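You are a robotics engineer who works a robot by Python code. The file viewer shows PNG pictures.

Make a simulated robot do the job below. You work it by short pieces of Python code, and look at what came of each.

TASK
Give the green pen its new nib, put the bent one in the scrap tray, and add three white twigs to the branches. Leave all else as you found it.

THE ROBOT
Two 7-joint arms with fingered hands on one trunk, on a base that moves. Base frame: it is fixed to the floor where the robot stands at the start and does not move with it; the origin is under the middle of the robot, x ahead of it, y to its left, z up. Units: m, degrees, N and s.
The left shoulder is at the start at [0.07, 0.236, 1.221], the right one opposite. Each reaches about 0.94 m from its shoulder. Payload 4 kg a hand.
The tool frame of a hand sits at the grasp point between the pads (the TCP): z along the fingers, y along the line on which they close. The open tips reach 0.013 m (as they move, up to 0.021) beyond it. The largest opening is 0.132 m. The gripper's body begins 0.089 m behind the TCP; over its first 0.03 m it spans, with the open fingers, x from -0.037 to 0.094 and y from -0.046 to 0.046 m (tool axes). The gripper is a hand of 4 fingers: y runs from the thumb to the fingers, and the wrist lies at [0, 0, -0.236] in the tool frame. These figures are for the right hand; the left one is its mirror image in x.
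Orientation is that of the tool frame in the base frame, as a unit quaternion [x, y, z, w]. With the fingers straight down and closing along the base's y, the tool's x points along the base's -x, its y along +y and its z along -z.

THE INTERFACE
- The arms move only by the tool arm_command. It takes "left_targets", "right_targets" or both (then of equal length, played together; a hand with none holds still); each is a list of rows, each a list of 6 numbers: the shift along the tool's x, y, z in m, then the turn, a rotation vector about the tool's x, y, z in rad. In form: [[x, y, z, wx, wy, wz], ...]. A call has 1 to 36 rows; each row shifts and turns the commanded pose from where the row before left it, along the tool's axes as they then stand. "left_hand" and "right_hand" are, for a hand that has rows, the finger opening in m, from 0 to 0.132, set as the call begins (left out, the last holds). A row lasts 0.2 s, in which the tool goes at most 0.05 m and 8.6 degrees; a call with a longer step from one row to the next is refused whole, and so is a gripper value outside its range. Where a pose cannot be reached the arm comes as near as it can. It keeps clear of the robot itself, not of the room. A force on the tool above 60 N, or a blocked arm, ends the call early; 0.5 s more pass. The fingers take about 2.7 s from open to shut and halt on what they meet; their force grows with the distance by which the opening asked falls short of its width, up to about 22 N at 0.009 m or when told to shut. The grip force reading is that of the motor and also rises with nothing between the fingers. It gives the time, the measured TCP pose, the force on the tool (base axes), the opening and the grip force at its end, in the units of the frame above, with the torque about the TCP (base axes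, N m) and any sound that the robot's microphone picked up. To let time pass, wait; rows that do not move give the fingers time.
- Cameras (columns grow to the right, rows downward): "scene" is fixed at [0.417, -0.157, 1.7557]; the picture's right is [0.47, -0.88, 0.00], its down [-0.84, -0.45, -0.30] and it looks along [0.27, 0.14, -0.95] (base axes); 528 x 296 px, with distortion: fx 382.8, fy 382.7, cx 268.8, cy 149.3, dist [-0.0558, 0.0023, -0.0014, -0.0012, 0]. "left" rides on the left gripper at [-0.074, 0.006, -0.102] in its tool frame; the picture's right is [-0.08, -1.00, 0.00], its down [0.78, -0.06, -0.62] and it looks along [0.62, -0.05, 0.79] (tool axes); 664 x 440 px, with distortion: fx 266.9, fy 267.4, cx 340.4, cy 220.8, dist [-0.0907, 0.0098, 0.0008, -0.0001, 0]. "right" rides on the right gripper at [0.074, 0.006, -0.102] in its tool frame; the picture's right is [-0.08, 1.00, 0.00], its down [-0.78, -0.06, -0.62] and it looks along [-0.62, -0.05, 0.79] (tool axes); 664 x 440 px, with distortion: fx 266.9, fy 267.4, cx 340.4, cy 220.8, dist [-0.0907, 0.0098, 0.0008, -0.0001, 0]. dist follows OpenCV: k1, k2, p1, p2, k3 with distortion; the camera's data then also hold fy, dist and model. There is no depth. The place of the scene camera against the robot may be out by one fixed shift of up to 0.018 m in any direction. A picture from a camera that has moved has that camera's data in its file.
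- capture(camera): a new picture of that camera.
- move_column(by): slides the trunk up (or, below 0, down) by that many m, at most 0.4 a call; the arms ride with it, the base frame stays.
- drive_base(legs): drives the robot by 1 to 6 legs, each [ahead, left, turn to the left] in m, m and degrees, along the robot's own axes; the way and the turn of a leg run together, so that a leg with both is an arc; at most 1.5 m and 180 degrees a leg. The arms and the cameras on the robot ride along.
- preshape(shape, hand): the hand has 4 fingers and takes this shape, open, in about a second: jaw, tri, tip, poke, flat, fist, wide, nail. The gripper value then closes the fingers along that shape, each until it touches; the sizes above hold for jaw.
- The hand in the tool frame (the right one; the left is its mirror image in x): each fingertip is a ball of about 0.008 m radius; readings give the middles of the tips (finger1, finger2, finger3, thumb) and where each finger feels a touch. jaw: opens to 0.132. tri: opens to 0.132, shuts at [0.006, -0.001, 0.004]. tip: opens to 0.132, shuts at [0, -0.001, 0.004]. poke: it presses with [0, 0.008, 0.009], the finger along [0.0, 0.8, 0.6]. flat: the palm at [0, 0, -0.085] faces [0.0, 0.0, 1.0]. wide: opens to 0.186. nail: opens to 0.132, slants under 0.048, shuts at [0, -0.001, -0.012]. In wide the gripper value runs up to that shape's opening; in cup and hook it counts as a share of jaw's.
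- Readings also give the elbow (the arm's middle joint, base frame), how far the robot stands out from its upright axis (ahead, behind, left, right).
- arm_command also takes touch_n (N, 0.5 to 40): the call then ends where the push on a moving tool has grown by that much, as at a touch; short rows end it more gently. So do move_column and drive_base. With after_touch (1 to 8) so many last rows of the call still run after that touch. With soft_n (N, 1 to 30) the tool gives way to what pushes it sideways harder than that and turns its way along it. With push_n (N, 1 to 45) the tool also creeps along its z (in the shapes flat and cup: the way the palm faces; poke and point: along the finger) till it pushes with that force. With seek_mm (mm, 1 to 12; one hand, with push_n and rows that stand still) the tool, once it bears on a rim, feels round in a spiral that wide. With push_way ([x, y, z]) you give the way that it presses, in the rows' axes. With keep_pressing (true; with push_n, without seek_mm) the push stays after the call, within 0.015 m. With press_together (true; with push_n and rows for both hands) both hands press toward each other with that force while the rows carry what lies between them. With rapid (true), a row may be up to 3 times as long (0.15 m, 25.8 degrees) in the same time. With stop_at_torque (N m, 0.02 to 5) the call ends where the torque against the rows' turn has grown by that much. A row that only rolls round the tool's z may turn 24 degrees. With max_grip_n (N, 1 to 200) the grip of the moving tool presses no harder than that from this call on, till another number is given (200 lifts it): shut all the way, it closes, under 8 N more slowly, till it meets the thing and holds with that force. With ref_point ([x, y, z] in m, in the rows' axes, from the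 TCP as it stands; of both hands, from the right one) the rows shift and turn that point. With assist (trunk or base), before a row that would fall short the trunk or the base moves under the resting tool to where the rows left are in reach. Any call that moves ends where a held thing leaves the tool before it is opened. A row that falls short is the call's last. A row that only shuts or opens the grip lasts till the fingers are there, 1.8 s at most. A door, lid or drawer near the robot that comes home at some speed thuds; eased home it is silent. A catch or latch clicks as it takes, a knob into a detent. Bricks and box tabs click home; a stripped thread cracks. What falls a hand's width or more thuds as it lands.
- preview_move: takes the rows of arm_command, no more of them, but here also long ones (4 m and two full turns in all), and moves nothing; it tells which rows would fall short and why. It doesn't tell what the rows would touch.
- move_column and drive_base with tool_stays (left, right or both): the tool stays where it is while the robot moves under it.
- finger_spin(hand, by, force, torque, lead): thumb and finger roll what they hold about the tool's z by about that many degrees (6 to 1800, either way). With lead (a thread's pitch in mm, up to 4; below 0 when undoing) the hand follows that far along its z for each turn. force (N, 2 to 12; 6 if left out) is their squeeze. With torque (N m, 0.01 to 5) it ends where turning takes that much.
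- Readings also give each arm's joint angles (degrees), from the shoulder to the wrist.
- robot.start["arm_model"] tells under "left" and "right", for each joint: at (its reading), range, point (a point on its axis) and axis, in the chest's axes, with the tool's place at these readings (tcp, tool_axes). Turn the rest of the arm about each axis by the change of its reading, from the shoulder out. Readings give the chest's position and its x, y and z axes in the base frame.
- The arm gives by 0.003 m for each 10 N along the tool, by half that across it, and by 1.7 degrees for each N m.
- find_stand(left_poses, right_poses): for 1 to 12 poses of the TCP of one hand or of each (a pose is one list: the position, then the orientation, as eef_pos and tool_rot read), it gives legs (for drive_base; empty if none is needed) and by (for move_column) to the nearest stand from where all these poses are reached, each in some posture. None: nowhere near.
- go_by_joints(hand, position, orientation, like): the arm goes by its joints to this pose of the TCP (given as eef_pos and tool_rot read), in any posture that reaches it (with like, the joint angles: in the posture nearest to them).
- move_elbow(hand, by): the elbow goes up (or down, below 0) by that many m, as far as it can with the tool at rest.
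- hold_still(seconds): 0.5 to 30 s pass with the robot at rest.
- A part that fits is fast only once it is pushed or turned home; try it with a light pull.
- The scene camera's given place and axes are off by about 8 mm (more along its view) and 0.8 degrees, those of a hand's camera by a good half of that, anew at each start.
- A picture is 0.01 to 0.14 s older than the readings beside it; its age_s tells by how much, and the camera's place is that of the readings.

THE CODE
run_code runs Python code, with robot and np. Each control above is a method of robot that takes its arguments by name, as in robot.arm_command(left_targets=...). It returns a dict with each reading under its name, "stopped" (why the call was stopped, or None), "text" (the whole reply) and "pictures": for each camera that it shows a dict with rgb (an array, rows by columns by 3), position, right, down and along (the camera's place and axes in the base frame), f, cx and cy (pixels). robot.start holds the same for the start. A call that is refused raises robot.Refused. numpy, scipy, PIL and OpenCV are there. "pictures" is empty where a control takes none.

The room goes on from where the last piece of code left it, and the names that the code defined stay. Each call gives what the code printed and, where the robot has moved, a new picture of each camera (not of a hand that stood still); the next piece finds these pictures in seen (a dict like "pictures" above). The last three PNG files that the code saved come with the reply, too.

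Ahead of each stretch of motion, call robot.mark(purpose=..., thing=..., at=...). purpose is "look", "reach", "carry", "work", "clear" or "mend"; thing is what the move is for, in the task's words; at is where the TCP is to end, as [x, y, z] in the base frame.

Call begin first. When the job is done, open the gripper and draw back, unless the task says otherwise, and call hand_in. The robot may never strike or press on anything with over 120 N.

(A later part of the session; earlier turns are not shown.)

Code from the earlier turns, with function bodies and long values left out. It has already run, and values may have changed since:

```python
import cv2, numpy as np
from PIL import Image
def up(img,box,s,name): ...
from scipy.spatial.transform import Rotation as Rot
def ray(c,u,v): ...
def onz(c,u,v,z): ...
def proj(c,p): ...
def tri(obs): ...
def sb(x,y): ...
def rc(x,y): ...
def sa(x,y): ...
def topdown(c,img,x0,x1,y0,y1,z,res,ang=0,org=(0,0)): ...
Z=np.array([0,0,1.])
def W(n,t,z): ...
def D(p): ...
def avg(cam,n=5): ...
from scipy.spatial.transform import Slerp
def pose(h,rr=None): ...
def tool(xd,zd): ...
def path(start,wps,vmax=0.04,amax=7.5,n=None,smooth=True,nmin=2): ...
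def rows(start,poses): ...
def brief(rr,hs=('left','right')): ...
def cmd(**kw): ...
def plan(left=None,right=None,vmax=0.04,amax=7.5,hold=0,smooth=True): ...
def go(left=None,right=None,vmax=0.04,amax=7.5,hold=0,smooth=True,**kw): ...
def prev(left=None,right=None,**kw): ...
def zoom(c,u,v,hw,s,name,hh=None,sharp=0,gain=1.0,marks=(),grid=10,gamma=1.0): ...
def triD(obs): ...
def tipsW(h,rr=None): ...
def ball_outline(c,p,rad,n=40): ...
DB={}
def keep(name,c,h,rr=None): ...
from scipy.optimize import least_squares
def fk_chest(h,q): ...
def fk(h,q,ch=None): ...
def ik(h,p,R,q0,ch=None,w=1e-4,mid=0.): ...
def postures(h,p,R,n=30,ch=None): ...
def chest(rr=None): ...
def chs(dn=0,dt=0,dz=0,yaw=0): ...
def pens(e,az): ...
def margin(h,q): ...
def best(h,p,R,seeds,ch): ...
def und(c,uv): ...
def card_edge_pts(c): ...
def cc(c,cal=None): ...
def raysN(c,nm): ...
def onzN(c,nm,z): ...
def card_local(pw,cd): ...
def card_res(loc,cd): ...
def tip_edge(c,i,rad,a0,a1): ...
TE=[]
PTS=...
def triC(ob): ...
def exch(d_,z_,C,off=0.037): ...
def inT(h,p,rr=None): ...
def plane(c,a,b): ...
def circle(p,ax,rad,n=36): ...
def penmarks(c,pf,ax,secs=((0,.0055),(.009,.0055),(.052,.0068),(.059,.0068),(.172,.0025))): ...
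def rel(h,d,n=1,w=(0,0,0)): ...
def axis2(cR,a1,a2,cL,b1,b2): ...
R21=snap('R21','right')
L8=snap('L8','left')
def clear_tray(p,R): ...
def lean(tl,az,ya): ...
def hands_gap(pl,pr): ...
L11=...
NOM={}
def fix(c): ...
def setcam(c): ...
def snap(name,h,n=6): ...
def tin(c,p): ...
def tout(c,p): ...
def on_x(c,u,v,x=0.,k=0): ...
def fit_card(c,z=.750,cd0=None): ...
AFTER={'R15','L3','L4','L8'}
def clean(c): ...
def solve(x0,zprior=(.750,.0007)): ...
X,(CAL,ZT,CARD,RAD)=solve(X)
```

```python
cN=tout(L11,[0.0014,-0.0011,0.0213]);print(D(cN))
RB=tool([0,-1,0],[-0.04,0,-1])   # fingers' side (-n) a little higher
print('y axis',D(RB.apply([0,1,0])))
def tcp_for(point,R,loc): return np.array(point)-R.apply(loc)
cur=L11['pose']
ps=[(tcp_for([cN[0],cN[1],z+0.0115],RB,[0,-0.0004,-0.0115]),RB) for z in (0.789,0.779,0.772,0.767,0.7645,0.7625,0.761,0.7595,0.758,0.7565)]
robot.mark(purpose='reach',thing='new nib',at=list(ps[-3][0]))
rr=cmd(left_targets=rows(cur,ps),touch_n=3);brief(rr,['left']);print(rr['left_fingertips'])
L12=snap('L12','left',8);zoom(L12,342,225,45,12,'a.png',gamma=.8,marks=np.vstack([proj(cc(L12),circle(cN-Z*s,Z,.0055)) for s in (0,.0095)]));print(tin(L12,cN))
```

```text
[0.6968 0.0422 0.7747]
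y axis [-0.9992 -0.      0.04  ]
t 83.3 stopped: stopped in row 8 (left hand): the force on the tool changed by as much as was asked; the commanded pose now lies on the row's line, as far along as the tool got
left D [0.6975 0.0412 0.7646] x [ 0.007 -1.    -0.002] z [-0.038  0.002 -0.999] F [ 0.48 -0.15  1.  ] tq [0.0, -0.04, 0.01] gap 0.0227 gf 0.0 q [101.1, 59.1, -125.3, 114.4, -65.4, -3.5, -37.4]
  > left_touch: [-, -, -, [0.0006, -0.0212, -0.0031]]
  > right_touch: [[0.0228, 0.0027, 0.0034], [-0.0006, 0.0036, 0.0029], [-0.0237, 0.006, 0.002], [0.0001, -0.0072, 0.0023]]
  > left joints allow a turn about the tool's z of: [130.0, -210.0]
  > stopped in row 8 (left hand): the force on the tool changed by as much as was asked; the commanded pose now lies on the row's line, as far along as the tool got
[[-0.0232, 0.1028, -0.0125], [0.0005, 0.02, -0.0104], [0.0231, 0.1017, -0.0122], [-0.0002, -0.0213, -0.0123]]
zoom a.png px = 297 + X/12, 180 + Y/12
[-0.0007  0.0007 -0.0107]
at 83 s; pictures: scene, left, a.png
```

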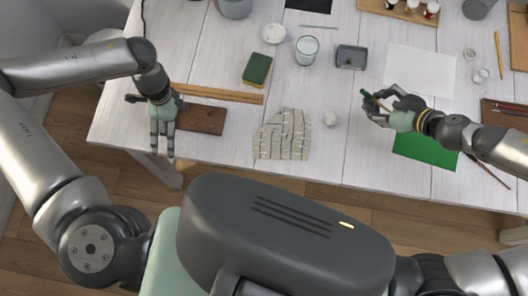

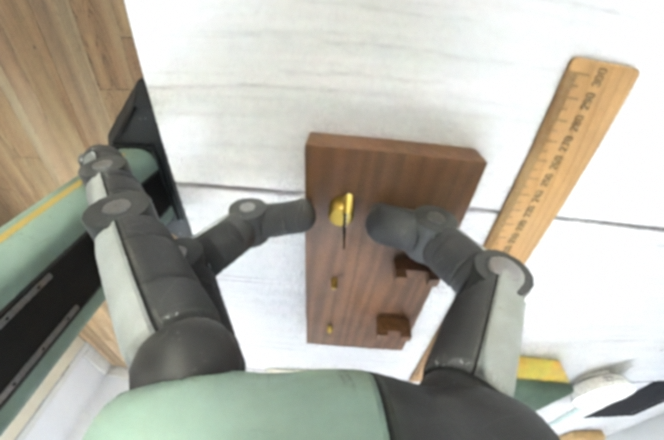

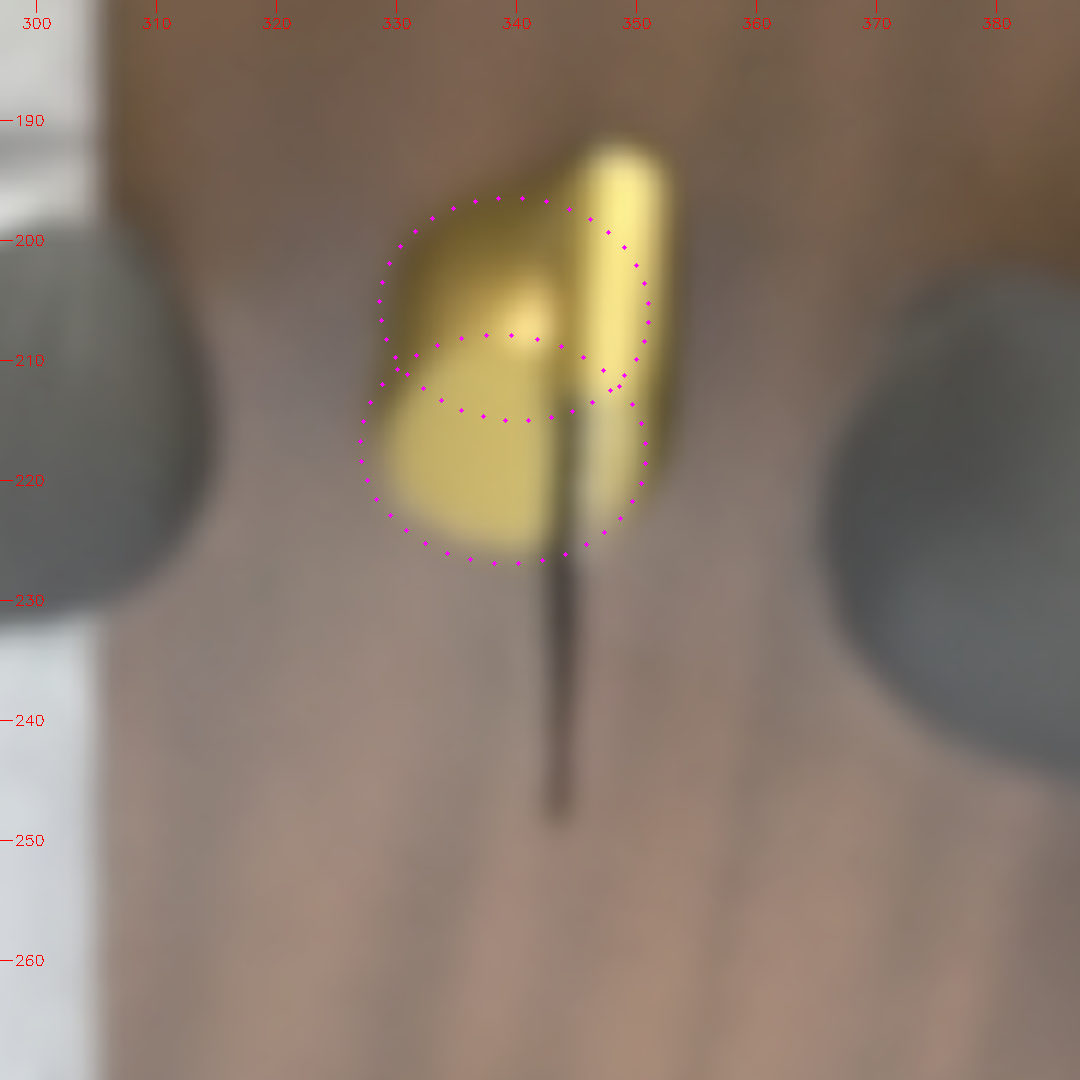

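```python
print(tin(L12,onz(cc(L12),340.3,216.5,.776)),tin(L12,onz(cc(L12),340.8,205.3,.7665)))
print('length',triC([('L11',342.4,186.4),('L12',340.3,216.5),('L2',322,150.3)]))
rr=cmd(left_targets=rel('left',[-0.0016,0,-0.0005],1)+[[0.]*6],left_hand=0.017);brief(rr,['left'])
L13=snap('L13','left',8);zoom(L13,342,225,45,12,'a.png',gamma=.8);print(tin(L13,onz(cc(L13),340.3,216.5,.776)))
```

```text
[-0.0024  0.0001 -0.0119] [-0.002  -0.0001 -0.0024]
length (array([0.6972, 0.0432, 0.7756]), array([0.0006, 0.0003, 0.0003]))
t 84.2 stopped: None
left D [0.6965 0.0434 0.7623] x [ 0.007 -1.    -0.002] z [-0.038  0.002 -0.999] F [ 0.31  0.32 -0.1 ] tq [-0.01, -0.01, 0.02] gap 0.0153 gf 0.0 q [101.0, 59.4, -125.3, 114.4, -65.4, -3.6, -37.7]
  > right_touch: [[0.023, 0.0033, 0.0028], [-0.0004, 0.0046, 0.003], [-0.0233, 0.0065, 0.0026], [0.0001, -0.0063, 0.0013]]
  > left joints allow a turn about the tool's z of: [130.0, -210.0]
zoom a.png px = 297 + X/12, 180 + Y/12
[-0.0033  0.0002 -0.0132]
at 84 s; pictures: scene, left, a.png
```

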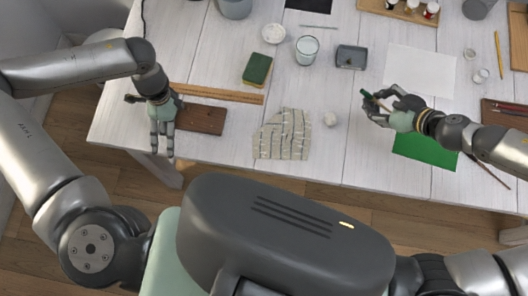

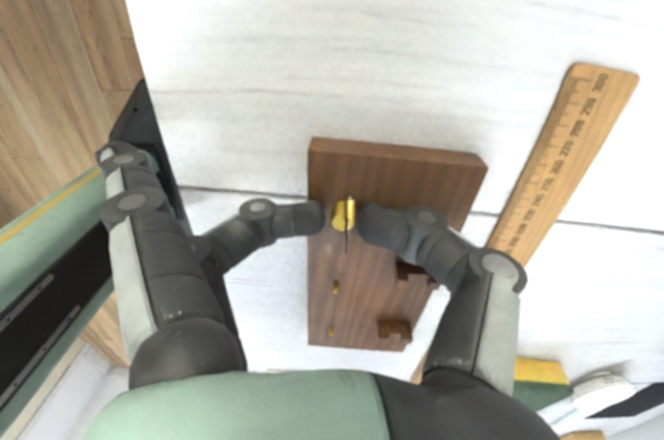

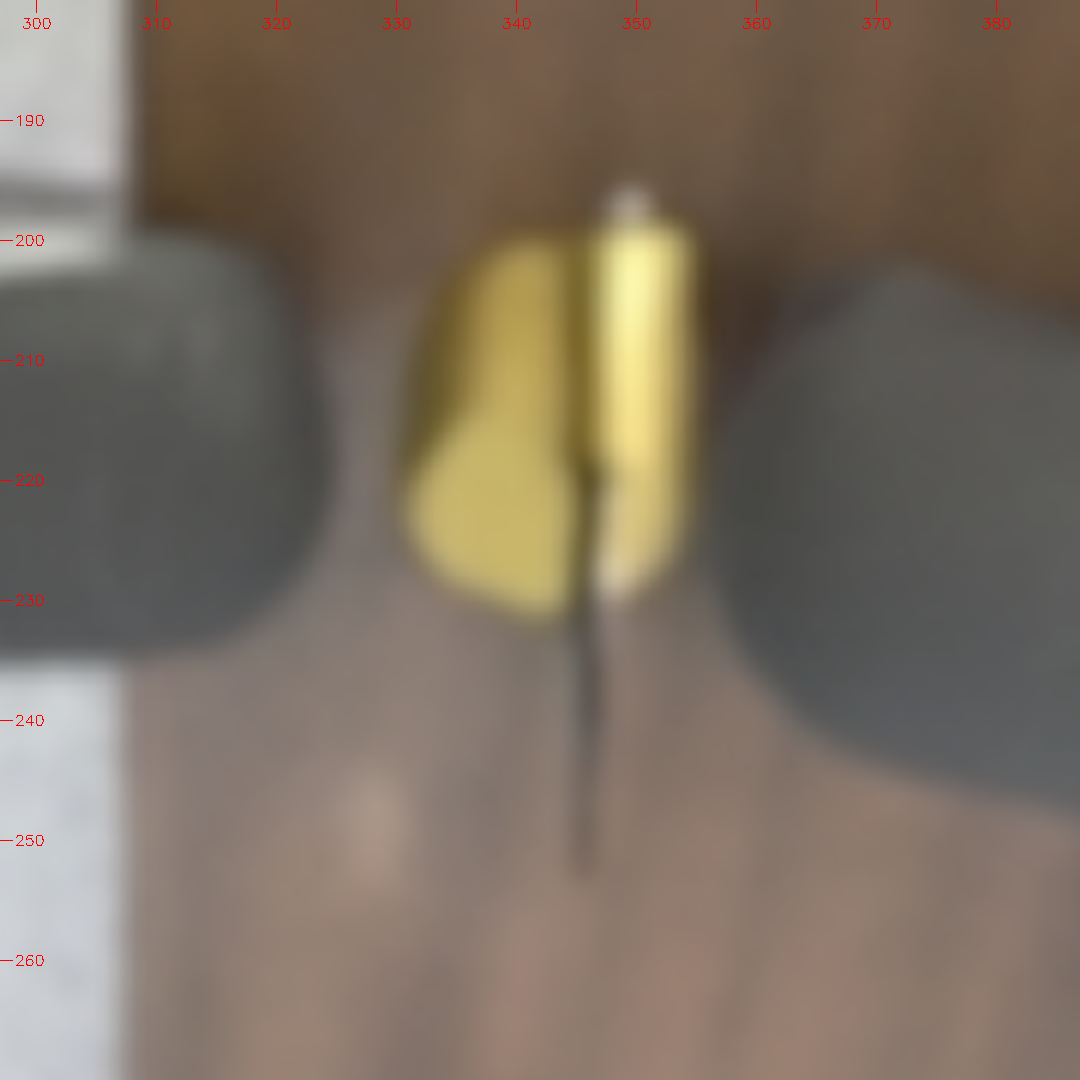

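```python
rr=cmd(left_targets=rel('left',[0,-0.0007,0],1)+[[0.]*6]*4,push_n=6);brief(rr,['left'])
rr=cmd(left_targets=[[0.]*6]*6,left_hand=0.0,push_n=6,max_grip_n=9);brief(rr,['left']);print(rr['left_fingertips'])
L14=snap('L14','left',8);zoom(L14,342,225,45,12,'a.png',gamma=.8);
```

```text
t 85.7 stopped: None
left D [0.6979 0.0434 0.7615] x [ 0.007 -1.    -0.   ] z [-0.037  0.    -0.999] F [-0.89  0.82  5.4 ] tq [0.06, -0.13, 0.05] gap 0.0178 gf 0.1 q [100.9, 59.3, -125.2, 114.3, -65.3, -3.7, -37.8]
  > left_mean force: [-0.57, -0.13, 5.2]
  > left_touch: [-, -, -, [0.0003, -0.0181, -0.004]]
  > right_mean force: [-0.29, -0.04, 0.13]
  > right_touch: [[0.023, 0.0037, 0.0028], [-0.0004, 0.0045, 0.0036], [-0.0236, 0.0069, 0.0013], [-0.0003, -0.007, 0.0017]]
  > left joints allow a turn about the tool's z of: [130.0, -210.0]
t 87.9 stopped: None
left D [0.6974 0.043  0.7617] x [ 0.007 -1.    -0.   ] z [-0.037  0.    -0.999] F [-0.06 -0.51  5.1 ] tq [0.0, -0.05, -0.03] gap 0.0099 gf 8.9 q [100.7, 59.2, -125.2, 114.1, -65.2, -3.7, -38.0]
  > left_mean force: [0.18, -0.81, 4.96]
  > left_touch: [-, [0.0006, 0.0062, -0.0101], -, [0.0, -0.0089, -0.0101]]
  > right_mean force: [0.05, -0.17, -0.35]
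  > right_touch: [[0.023, 0.003, 0.0031], [0.0003, 0.0036, 0.0032], [-0.0236, 0.0063, 0.0022], [-0.0001, -0.0064, 0.0022]]
  > left joints allow a turn about the tool's z of: [130.0, -210.0]
[[-0.023, 0.0862, 0.0001], [0.0001, 0.0113, -0.0117], [0.0225, 0.0862, 0.0], [0.0, -0.0147, -0.0136]]
zoom a.png px = 297 + X/12, 180 + Y/12
at 88 s; pictures: scene, left, a.png
```

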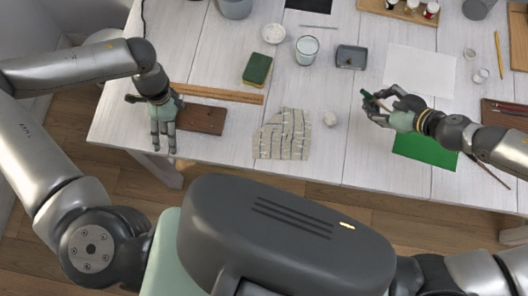

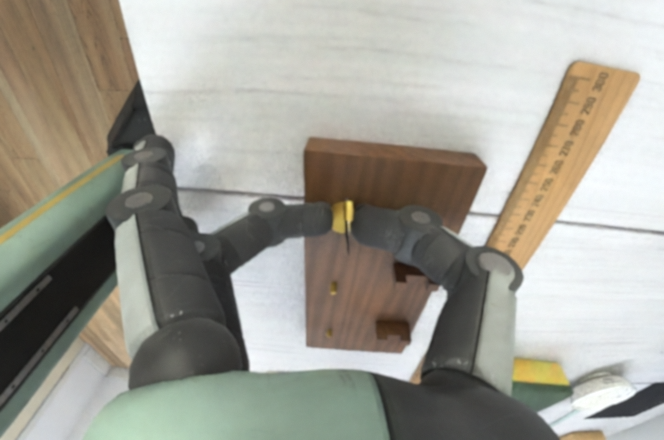

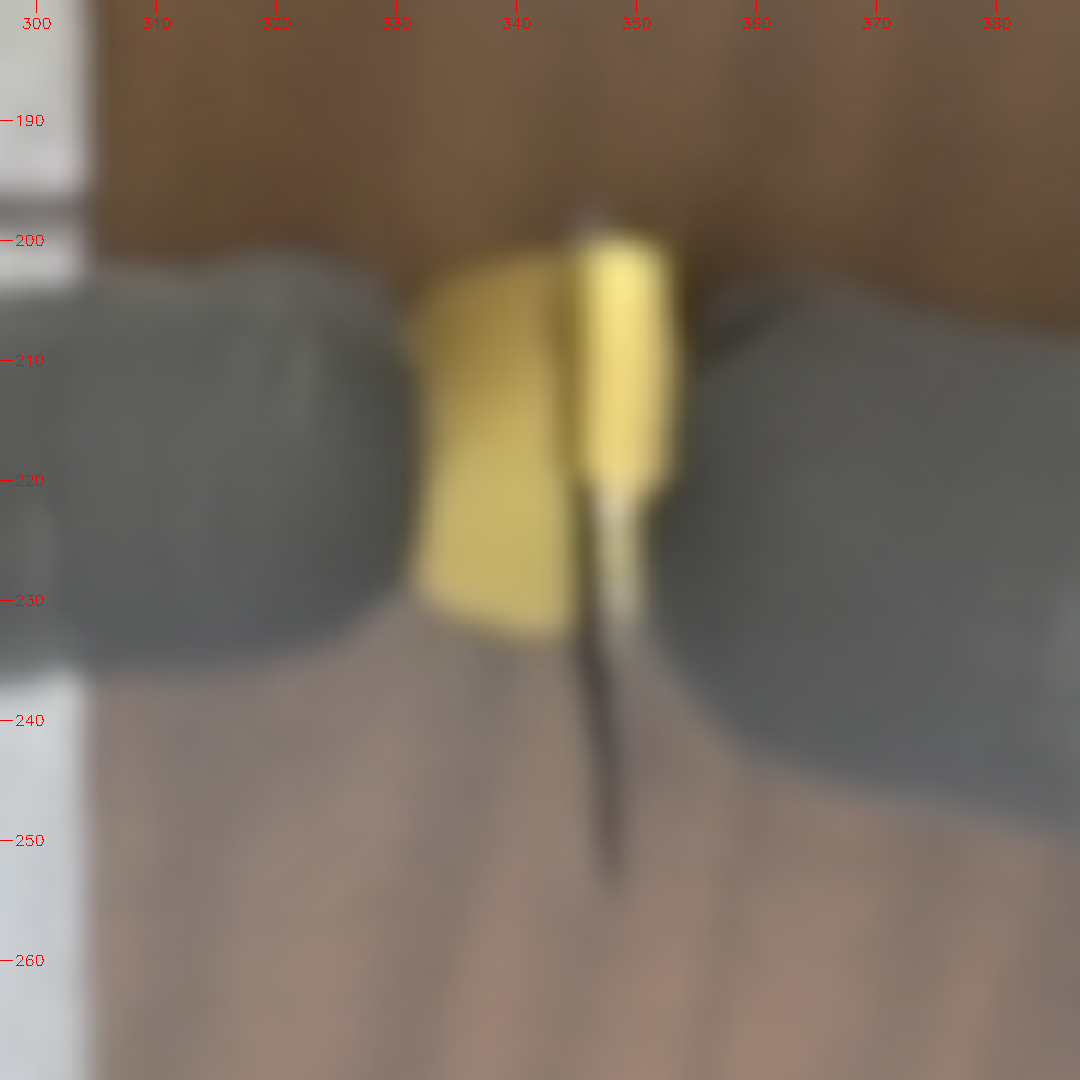

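```python
robot.mark(purpose='carry',thing='new nib',at=list(pose('left')[0]+[0,0,0.02]))
p,R=pose('left')
ps=[(p+W(0,0,dz),R) for dz in (0.002,0.005,0.009,0.013,0.018,0.022)]
rr=cmd(left_targets=rows((p,R),ps));brief(rr,['left']);print(rr['left_fingertips'])
L15=snap('L15','left',8);zoom(L15,342,215,45,12,'a.png',gamma=.8);
```

```text
t 89.5 stopped: None
left D [0.697  0.0441 0.7825] x [ 0.004 -1.    -0.003] z [-0.037  0.003 -0.999] F [-1.01 -0.83 -0.3 ] tq [0.02, -0.03, 0.0] gap 0.0092 gf 9.0 q [103.1, 60.3, -124.0, 115.7, -68.1, -2.1, -37.1]
  > left_touch: [-, [0.0007, 0.0048, -0.011], -, [-0.0007, -0.007, -0.0124]]
  > right_touch: [[0.0232, 0.0029, 0.0036], [0.0002, 0.0037, 0.0029], [-0.0238, 0.0051, 0.0018], [0.0001, -0.0071, 0.002]]
  > left joints allow a turn about the tool's z of: [140.0, -210.0]
[[-0.0228, 0.0786, 0.0044], [0.0001, 0.0113, -0.0117], [0.0233, 0.0769, 0.0038], [0.0, -0.0147, -0.0136]]
zoom a.png px = 297 + X/12, 170 + Y/12
at 89 s; pictures: scene, left, a.png
```

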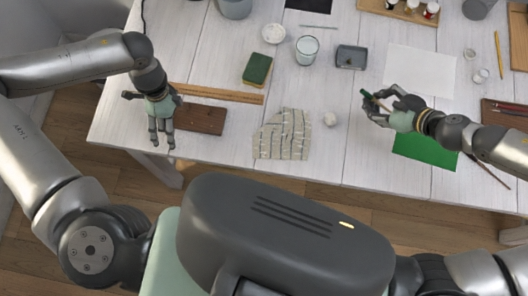

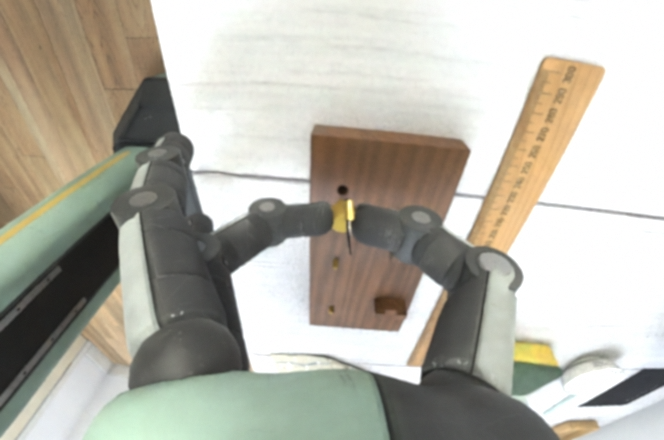

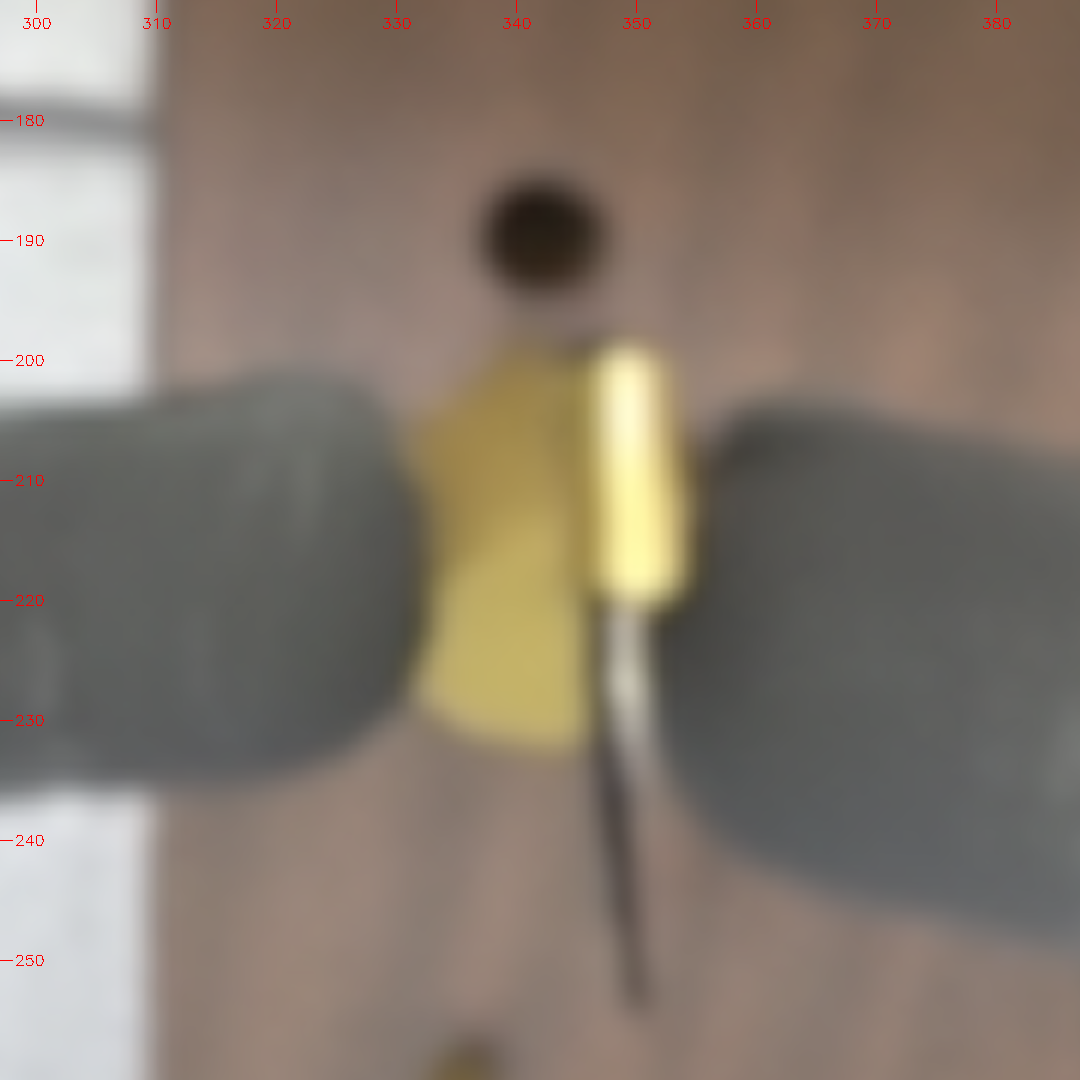

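```python
ph,e=tri([(cc(R21),351.3,289),(cc(L8),344.7,196.3)]);HOLE=tin(R21,ph);print(HOLE,e)
R23=snap('R23','right')
a=zoom(R21,350,270,30,10,None,hh=45,gamma=.6);b=zoom(R23,350,270,30,10,None,hh=45,gamma=.6);Image.fromarray(np.hstack([a,b])).save('b.png')
PAX=np.array([0.9993,-0.0229,0.02]);PAX/=np.linalg.norm(PAX)
def left_for(rp,hole,pax,tipL,nax,gap):
    """left pose that sets the shank (tip tipL, direction nax in the left frame) on the pen's axis"""
    aw=rp[1].apply(pax);yw=rp[1].apply([0,1,0])
    R,_=Rot.align_vectors([aw,-yw],[nax,[1,0,0]],weights=[1000,1])
    return rp[0]+rp[1].apply(hole)-aw*gap-R.apply(tipL),R
NAX=np.array([0,.087,.996]);TIPL=np.array([-0.0005,0.0007,0.0057])
rp=R23['pose']
t1=left_for(rp,HOLE,PAX,TIPL,NAX,0.015);t0=left_for(rp,HOLE,PAX,TIPL,NAX,0.07)
p,R=pose('left')
wp=[(p+W(0.01,-0.03,0.06),Slerp([0,1],Rot.concatenate([R,t1[1]]))(0.1)),t0,t1]
ps=path((p,R),wp);print(len(ps),[round(hands_gap(q,rp),3) for q in ps])
pv=robot.preview_move(**plan(left=wp));print(pv['text'])
if 'every row' in pv['text']:
    robot.mark(purpose='carry',thing='new nib',at=list(t1[0]))
    rr=cmd(left_targets=rows((p,R),ps)+[[0.]*6]);brief(rr)
    L16=snap('L16','left',8);R24=snap('R24','right',8)
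    zoom(L16,342,210,45,11,'a.png',hh=55,gamma=.7)
    zoom(R24,352,305,35,14,'c.png',hh=40,gamma=.6)
```

```text
[-0.0592  0.0004  0.0004] [0.00045924600277496766, 0.00045924600277506453]
zoom None px = 320 + X/10, 225 + Y/10
zoom None px = 320 + X/10, 225 + Y/10
16 [np.float64(0.425), np.float64(0.415), np.float64(0.396), np.float64(0.37), np.float64(0.335), np.float64(0.291), np.float64(0.249), np.float64(0.208), np.float64(0.169), np.float64(0.134), np.float64(0.104), np.float64(0.085), np.float64(0.081), np.float64(0.056), np.float64(0.032), np.float64(0.02)]
every row is in reach
left fingertips at the last pose, as now bent (base frame): [[0.848, -0.213, 0.971], [0.884, -0.152, 0.953], [0.891, -0.215, 0.988], [0.89, -0.131, 0.941]]
t 93.9 stopped: None
left D [ 0.7995 -0.4189  0.938 ] x [ 0.865 -0.341  0.367] z [ 0.046 -0.676 -0.735] F [-1.04 -0.92 -0.3 ] tq [-0.05, -0.02, 0.04] gap 0.0087 gf 8.8 q [89.5, 23.4, -92.2, 99.0, -45.5, 6.5, 48.4]
right D [ 0.797  -0.4793  0.8826] x [-0.02  -0.733 -0.68 ] z [ 0.505  0.579 -0.639] F [ 0.42 -0.66  0.2 ] tq [-0.01, -0.02, 0.01] gap 0.0086 gf 21.9 q [-53.6, 116.6, 20.5, 126.2, -1.2, -6.0, -32.1]
  > left_touch: [-, [0.0004, 0.0053, -0.0109], -, [-0.0002, -0.0069, -0.0129]]
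  > right_touch: [[0.0235, 0.0019, 0.0032], [-0.0004, 0.0039, 0.0023], [-0.0242, 0.0051, 0.0017], [0.0006, -0.0074, 0.0012]]
  > left joints allow a turn about the tool's z of: [250.0, -140.0]
zoom a.png px = 297 + X/11, 155 + Y/11
zoom c.png px = 317 + X/14, 265 + Y/14
at 94 s; pictures: scene, left, b.png, a.png, c.png
```

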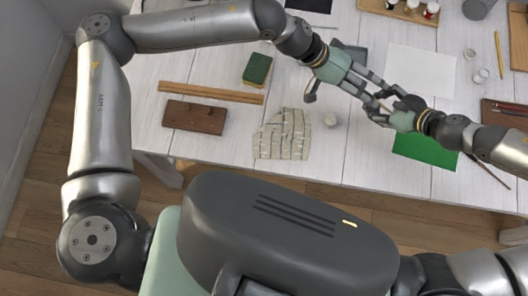

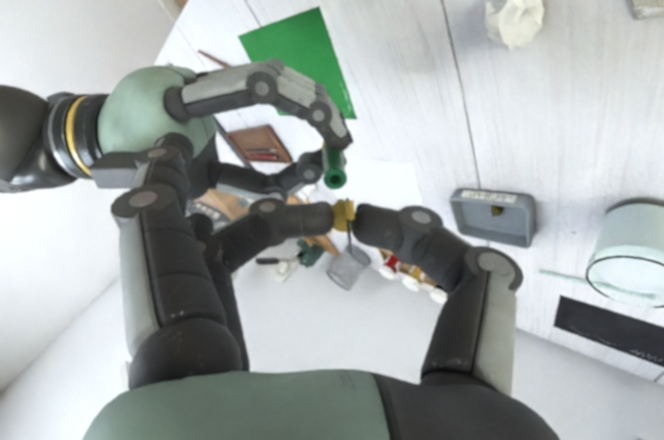

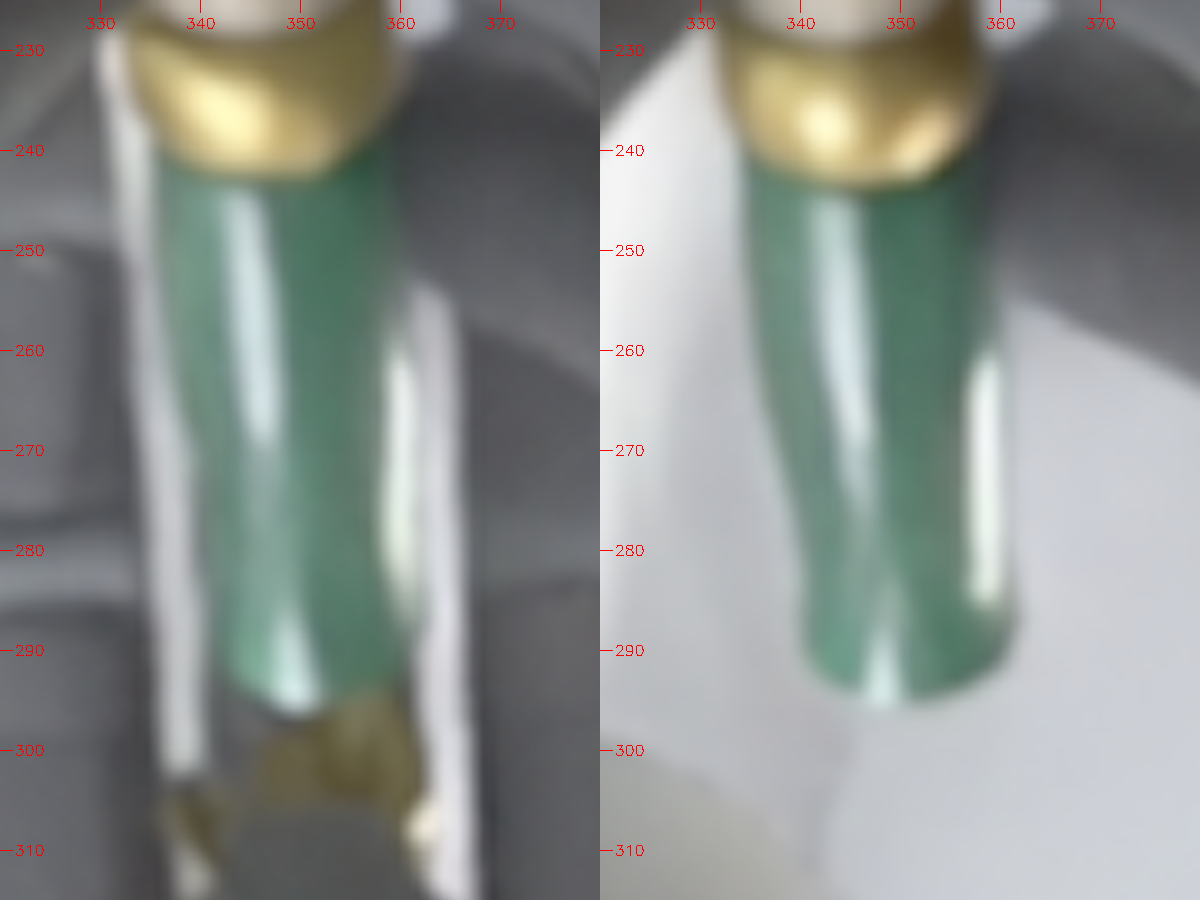

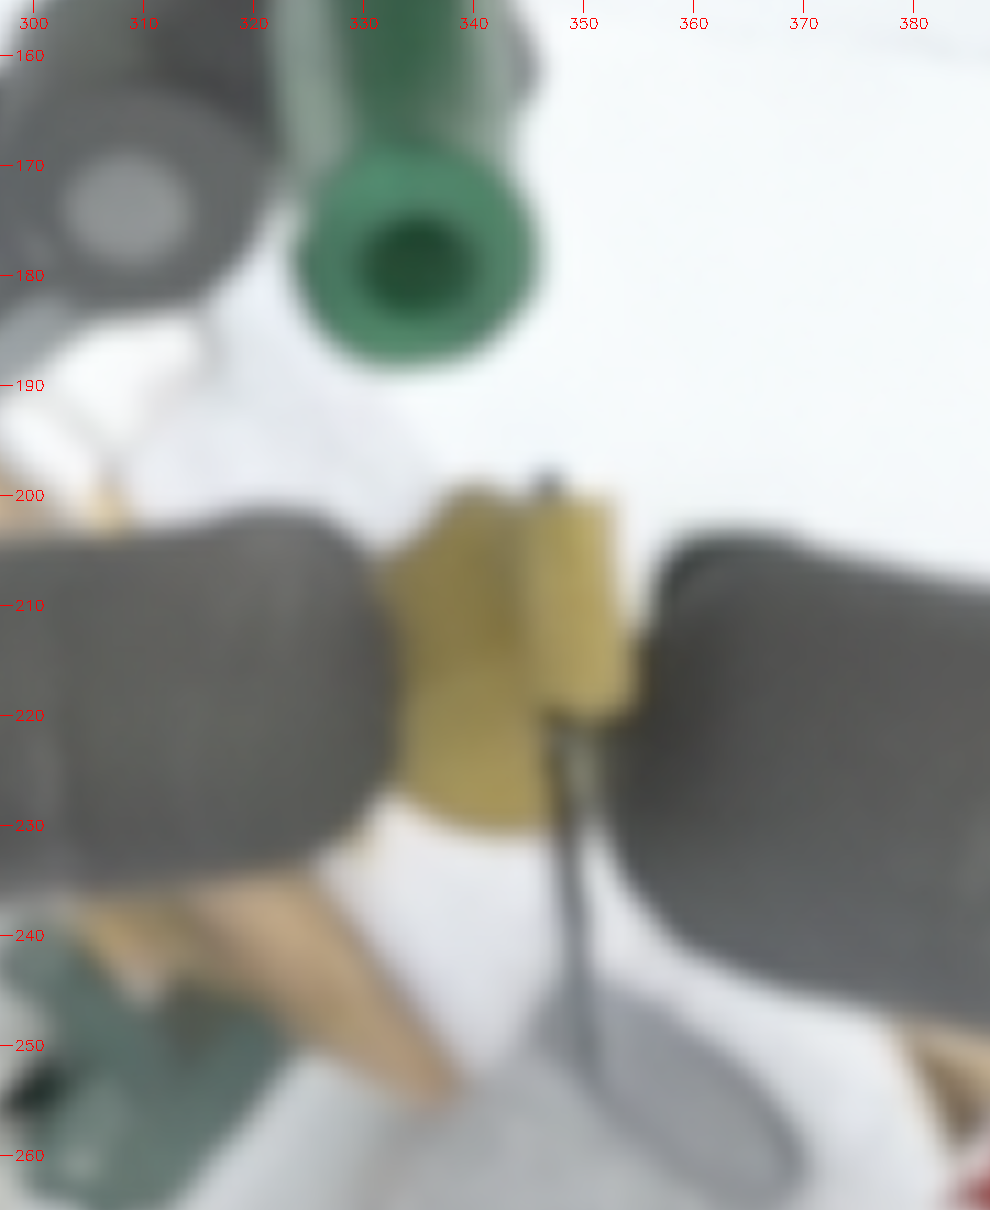

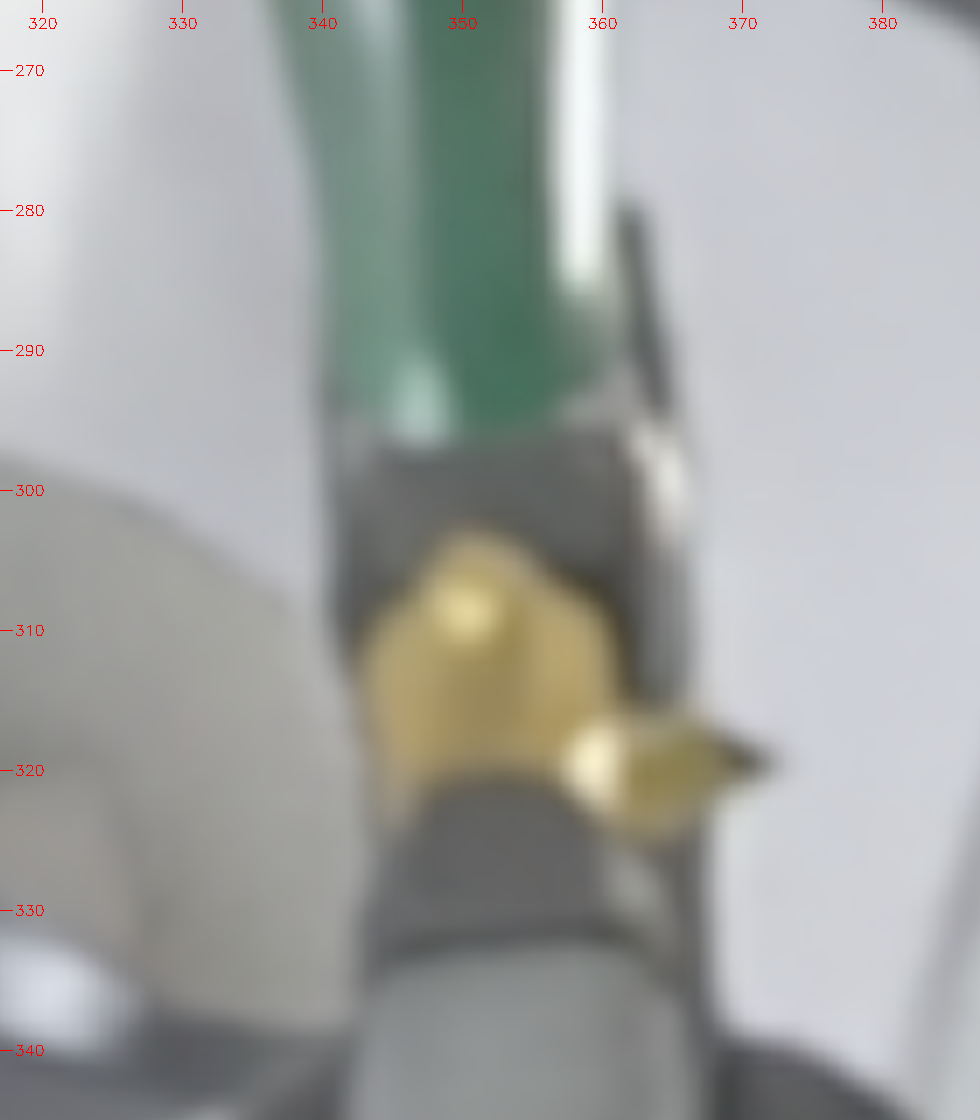

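```python
def T2(cR,a,cL,b):
    p,e=tri([(cc(cR),*a),(cc(cL),*b)]);return p,round(e[0]*2000,2)
ph,e1=T2(R24,(350.8,288.7),L16,(334.9,178.6));pp_,e2=T2(R24,(351,305.8),L16,(340.6,203))
print('hole R',tin(R24,ph),e1,'L',tin(L16,ph));print('peg R',tin(R24,pp_),e2,'L',tin(L16,pp_))
zoom(L16,335,150,30,10,'a.png',hh=45,gamma=.7)
zoom(R24,340,170,40,4,'b.png',hh=170,gamma=.7,grid=20)
print('collar top L',on_x(L16,342.8,221.7,-0.0005),'nib tip',on_x(L16,351,254,0.002))
print('upright ref',on_x(L12,340.3,216.5,-0.002),on_x(L12,343.5,249,0.001))
print('tip 3 views',triC([('L11',346.3,209.5),('L12',343.5,249)]))
```

```text
hole R [-0.0563  0.0004 -0.0005] 1.53 L [-0.0002  0.0037  0.0252]
peg R [-0.0774 -0.0009  0.0012] 0.29 L [ 0.0014 -0.0001  0.0044]
zoom a.png px = 305 + X/10, 105 + Y/10
zoom b.png px = 300 + X/4, 0 + Y/4
collar top L [-0.0005 -0.0012 -0.0133] nib tip [ 0.002  -0.0047 -0.0311]
upright ref [-0.002   0.0001 -0.0115] [ 0.001  -0.0015 -0.0294]
tip 3 views (array([0.6996, 0.0368, 0.7894]), array([0.0004, 0.0004]))
at 94 s; pictures: a.png, b.png
```

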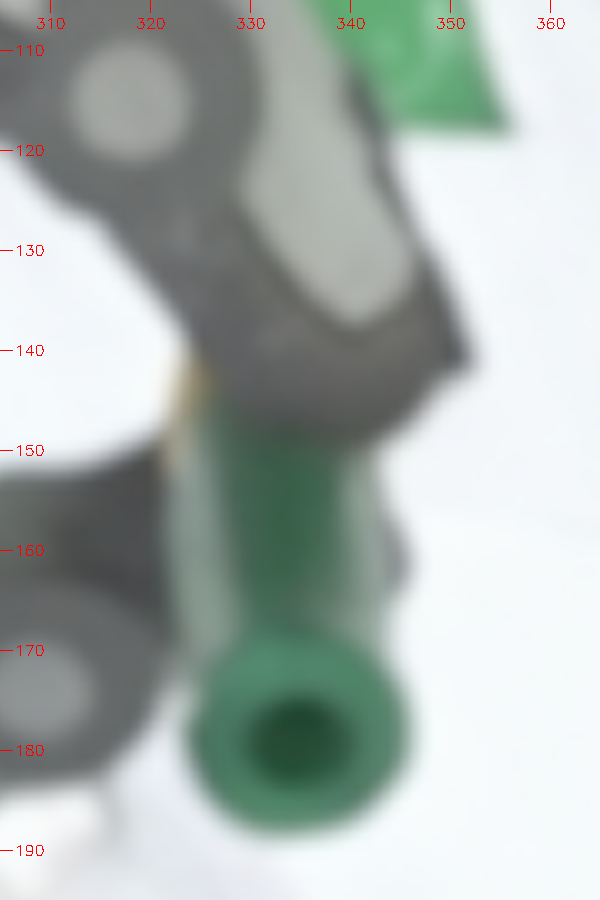

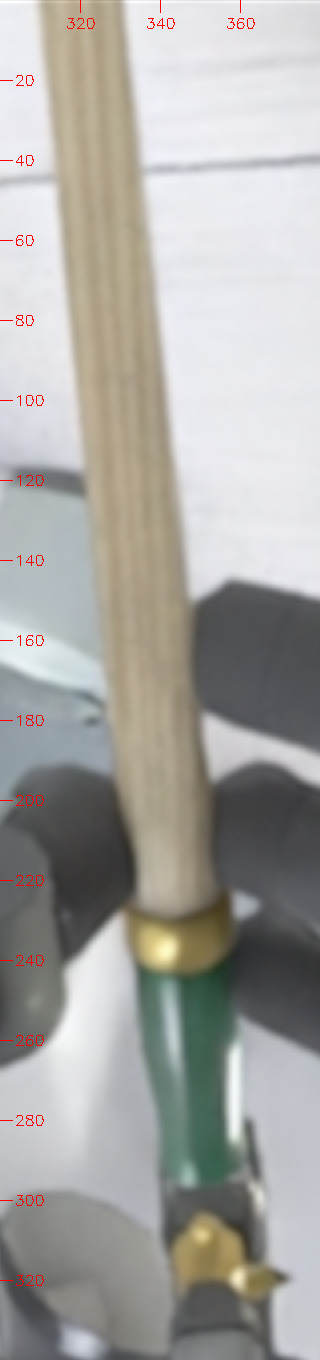

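```python
robot.mark(purpose='carry',thing='new nib',at=list(pose('left')[0]+pose('left')[1].apply(NAX*0.028)))
d=np.array([-0.001,0.0011,0])+NAX*0.012
rr=cmd(left_targets=[[float(x) for x in np.r_[d*f,0,0,0]] for f in (.35,.4,.25)]+[[0.]*6]);brief(rr)
L17=snap('L17','left',8);R25=snap('R25','right',8)
zoom(L17,340,200,30,16,'a.png',hh=40,gamma=.7)
zoom(R25,352,295,28,18,'c.png',hh=32,gamma=.6);
```

```text
t 94.9 stopped: None
left D [ 0.799  -0.427   0.9294] x [ 0.865 -0.342  0.367] z [ 0.046 -0.675 -0.737] F [ 0.44  0.7  -0.2 ] tq [0.0, -0.01, -0.03] gap 0.007 gf 9.1 q [88.7, 22.0, -92.5, 98.0, -45.0, 5.6, 48.2]
right D [ 0.797  -0.4793  0.8826] x [-0.021 -0.733 -0.68 ] z [ 0.505  0.579 -0.64 ] F [-0.1   0.03 -0.3 ] tq [0.04, 0.0, 0.0] gap 0.0086 gf 21.7 q [-53.6, 116.6, 20.5, 126.2, -1.2, -6.1, -32.1]
  > left_touch: [-, [0.0016, 0.0037, -0.0103], -, [0.0009, -0.0072, -0.0108]]
  > right_touch: [[0.023, 0.0034, 0.0035], [0.0, 0.0039, 0.0019], [-0.0241, 0.0048, 0.002], [-0.0004, -0.0076, 0.0015]]
  > left joints allow a turn about the tool's z of: [250.0, -140.0]
zoom a.png px = 310 + X/16, 160 + Y/16
zoom c.png px = 324 + X/18, 263 + Y/18
at 95 s; pictures: scene, left, a.png, c.png
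```

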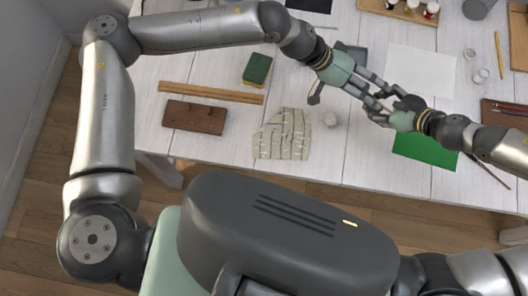

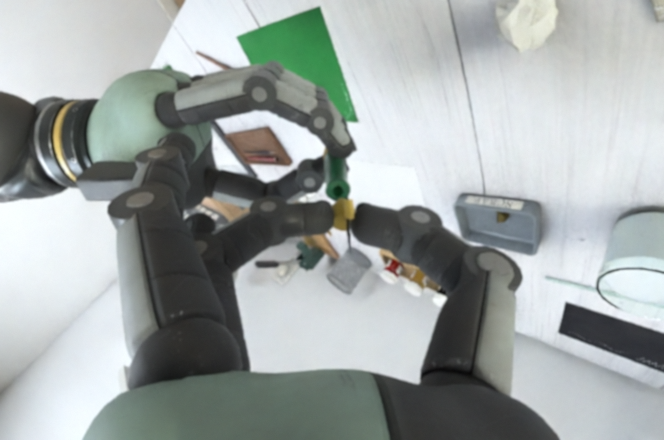

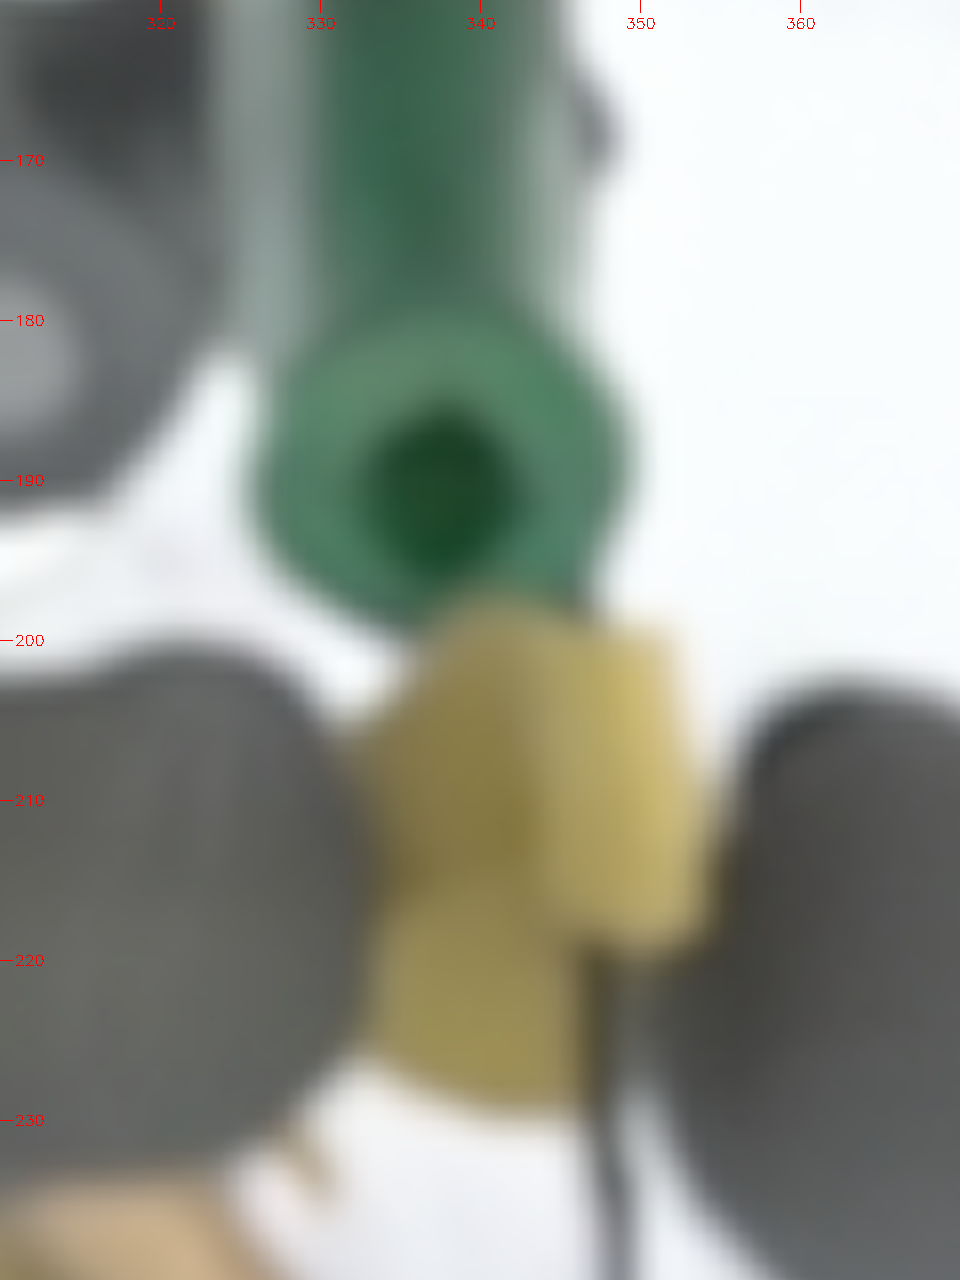

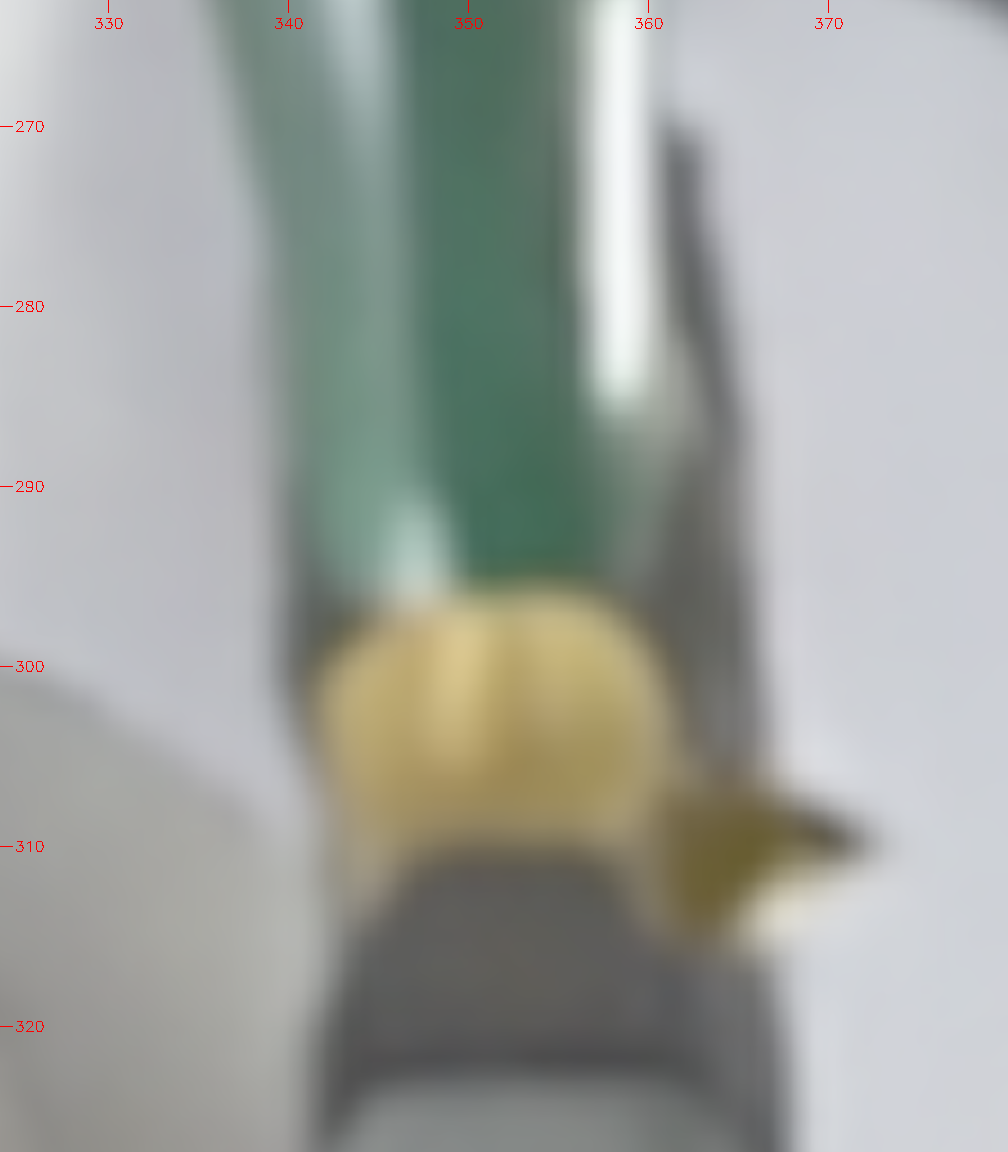

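```python
robot.mark(purpose='work',thing='new nib',at=list(pose('left')[0]+pose('left')[1].apply(NAX*0.017)))
rw=[np.array([-0.0006,0.0007,0])+NAX*0.001]+[NAX*0.002]*9
p_before=pose('left')[0]
rr=cmd(left_targets=[[float(x) for x in np.r_[d,0,0,0]] for d in rw],touch_n=3);brief(rr)
print('went',pose('left')[1].inv().apply(pose('left')[0]-p_before))
L18=snap('L18','left',8);R26=snap('R26','right',8)
zoom(L18,340,210,30,14,'a.png',hh=45,gamma=.7)
zoom(R26,352,295,28,18,'c.png',hh=32,gamma=.6);
```

```text
t 97.2 stopped: None
left D [ 0.7979 -0.4415  0.9183] x [ 0.865 -0.341  0.367] z [ 0.046 -0.676 -0.735] F [-0.8   1.42  1.8 ] tq [-0.01, -0.03, 0.02] gap 0.007 gf 8.9 q [87.4, 19.9, -92.9, 96.3, -44.3, 4.5, 47.7]
right D [ 0.7964 -0.4807  0.883 ] x [-0.022 -0.733 -0.68 ] z [ 0.503  0.58  -0.641] F [ 1.02 -1.7  -2.8 ] tq [0.0, 0.02, -0.01] gap 0.0085 gf 22.3 q [-53.6, 116.6, 20.5, 126.2, -1.2, -6.1, -32.1]
  > left_touch: [-, [0.0009, 0.0053, -0.008], -, [-0.0001, -0.0081, -0.0109]]
  > right_touch: [[0.022, 0.0033, 0.0025], [0.0002, 0.0044, 0.0016], [-0.0236, 0.0041, 0.0018], [0.0006, -0.0063, 0.0022]]
  > left joints allow a turn about the tool's z of: [250.0, -140.0]
went [-0.      0.0037  0.0179]
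zoom a.png px = 310 + X/14, 165 + Y/14
zoom c.png px = 324 + X/18, 263 + Y/18
at 97 s; pictures: scene, left, a.png, c.png
```

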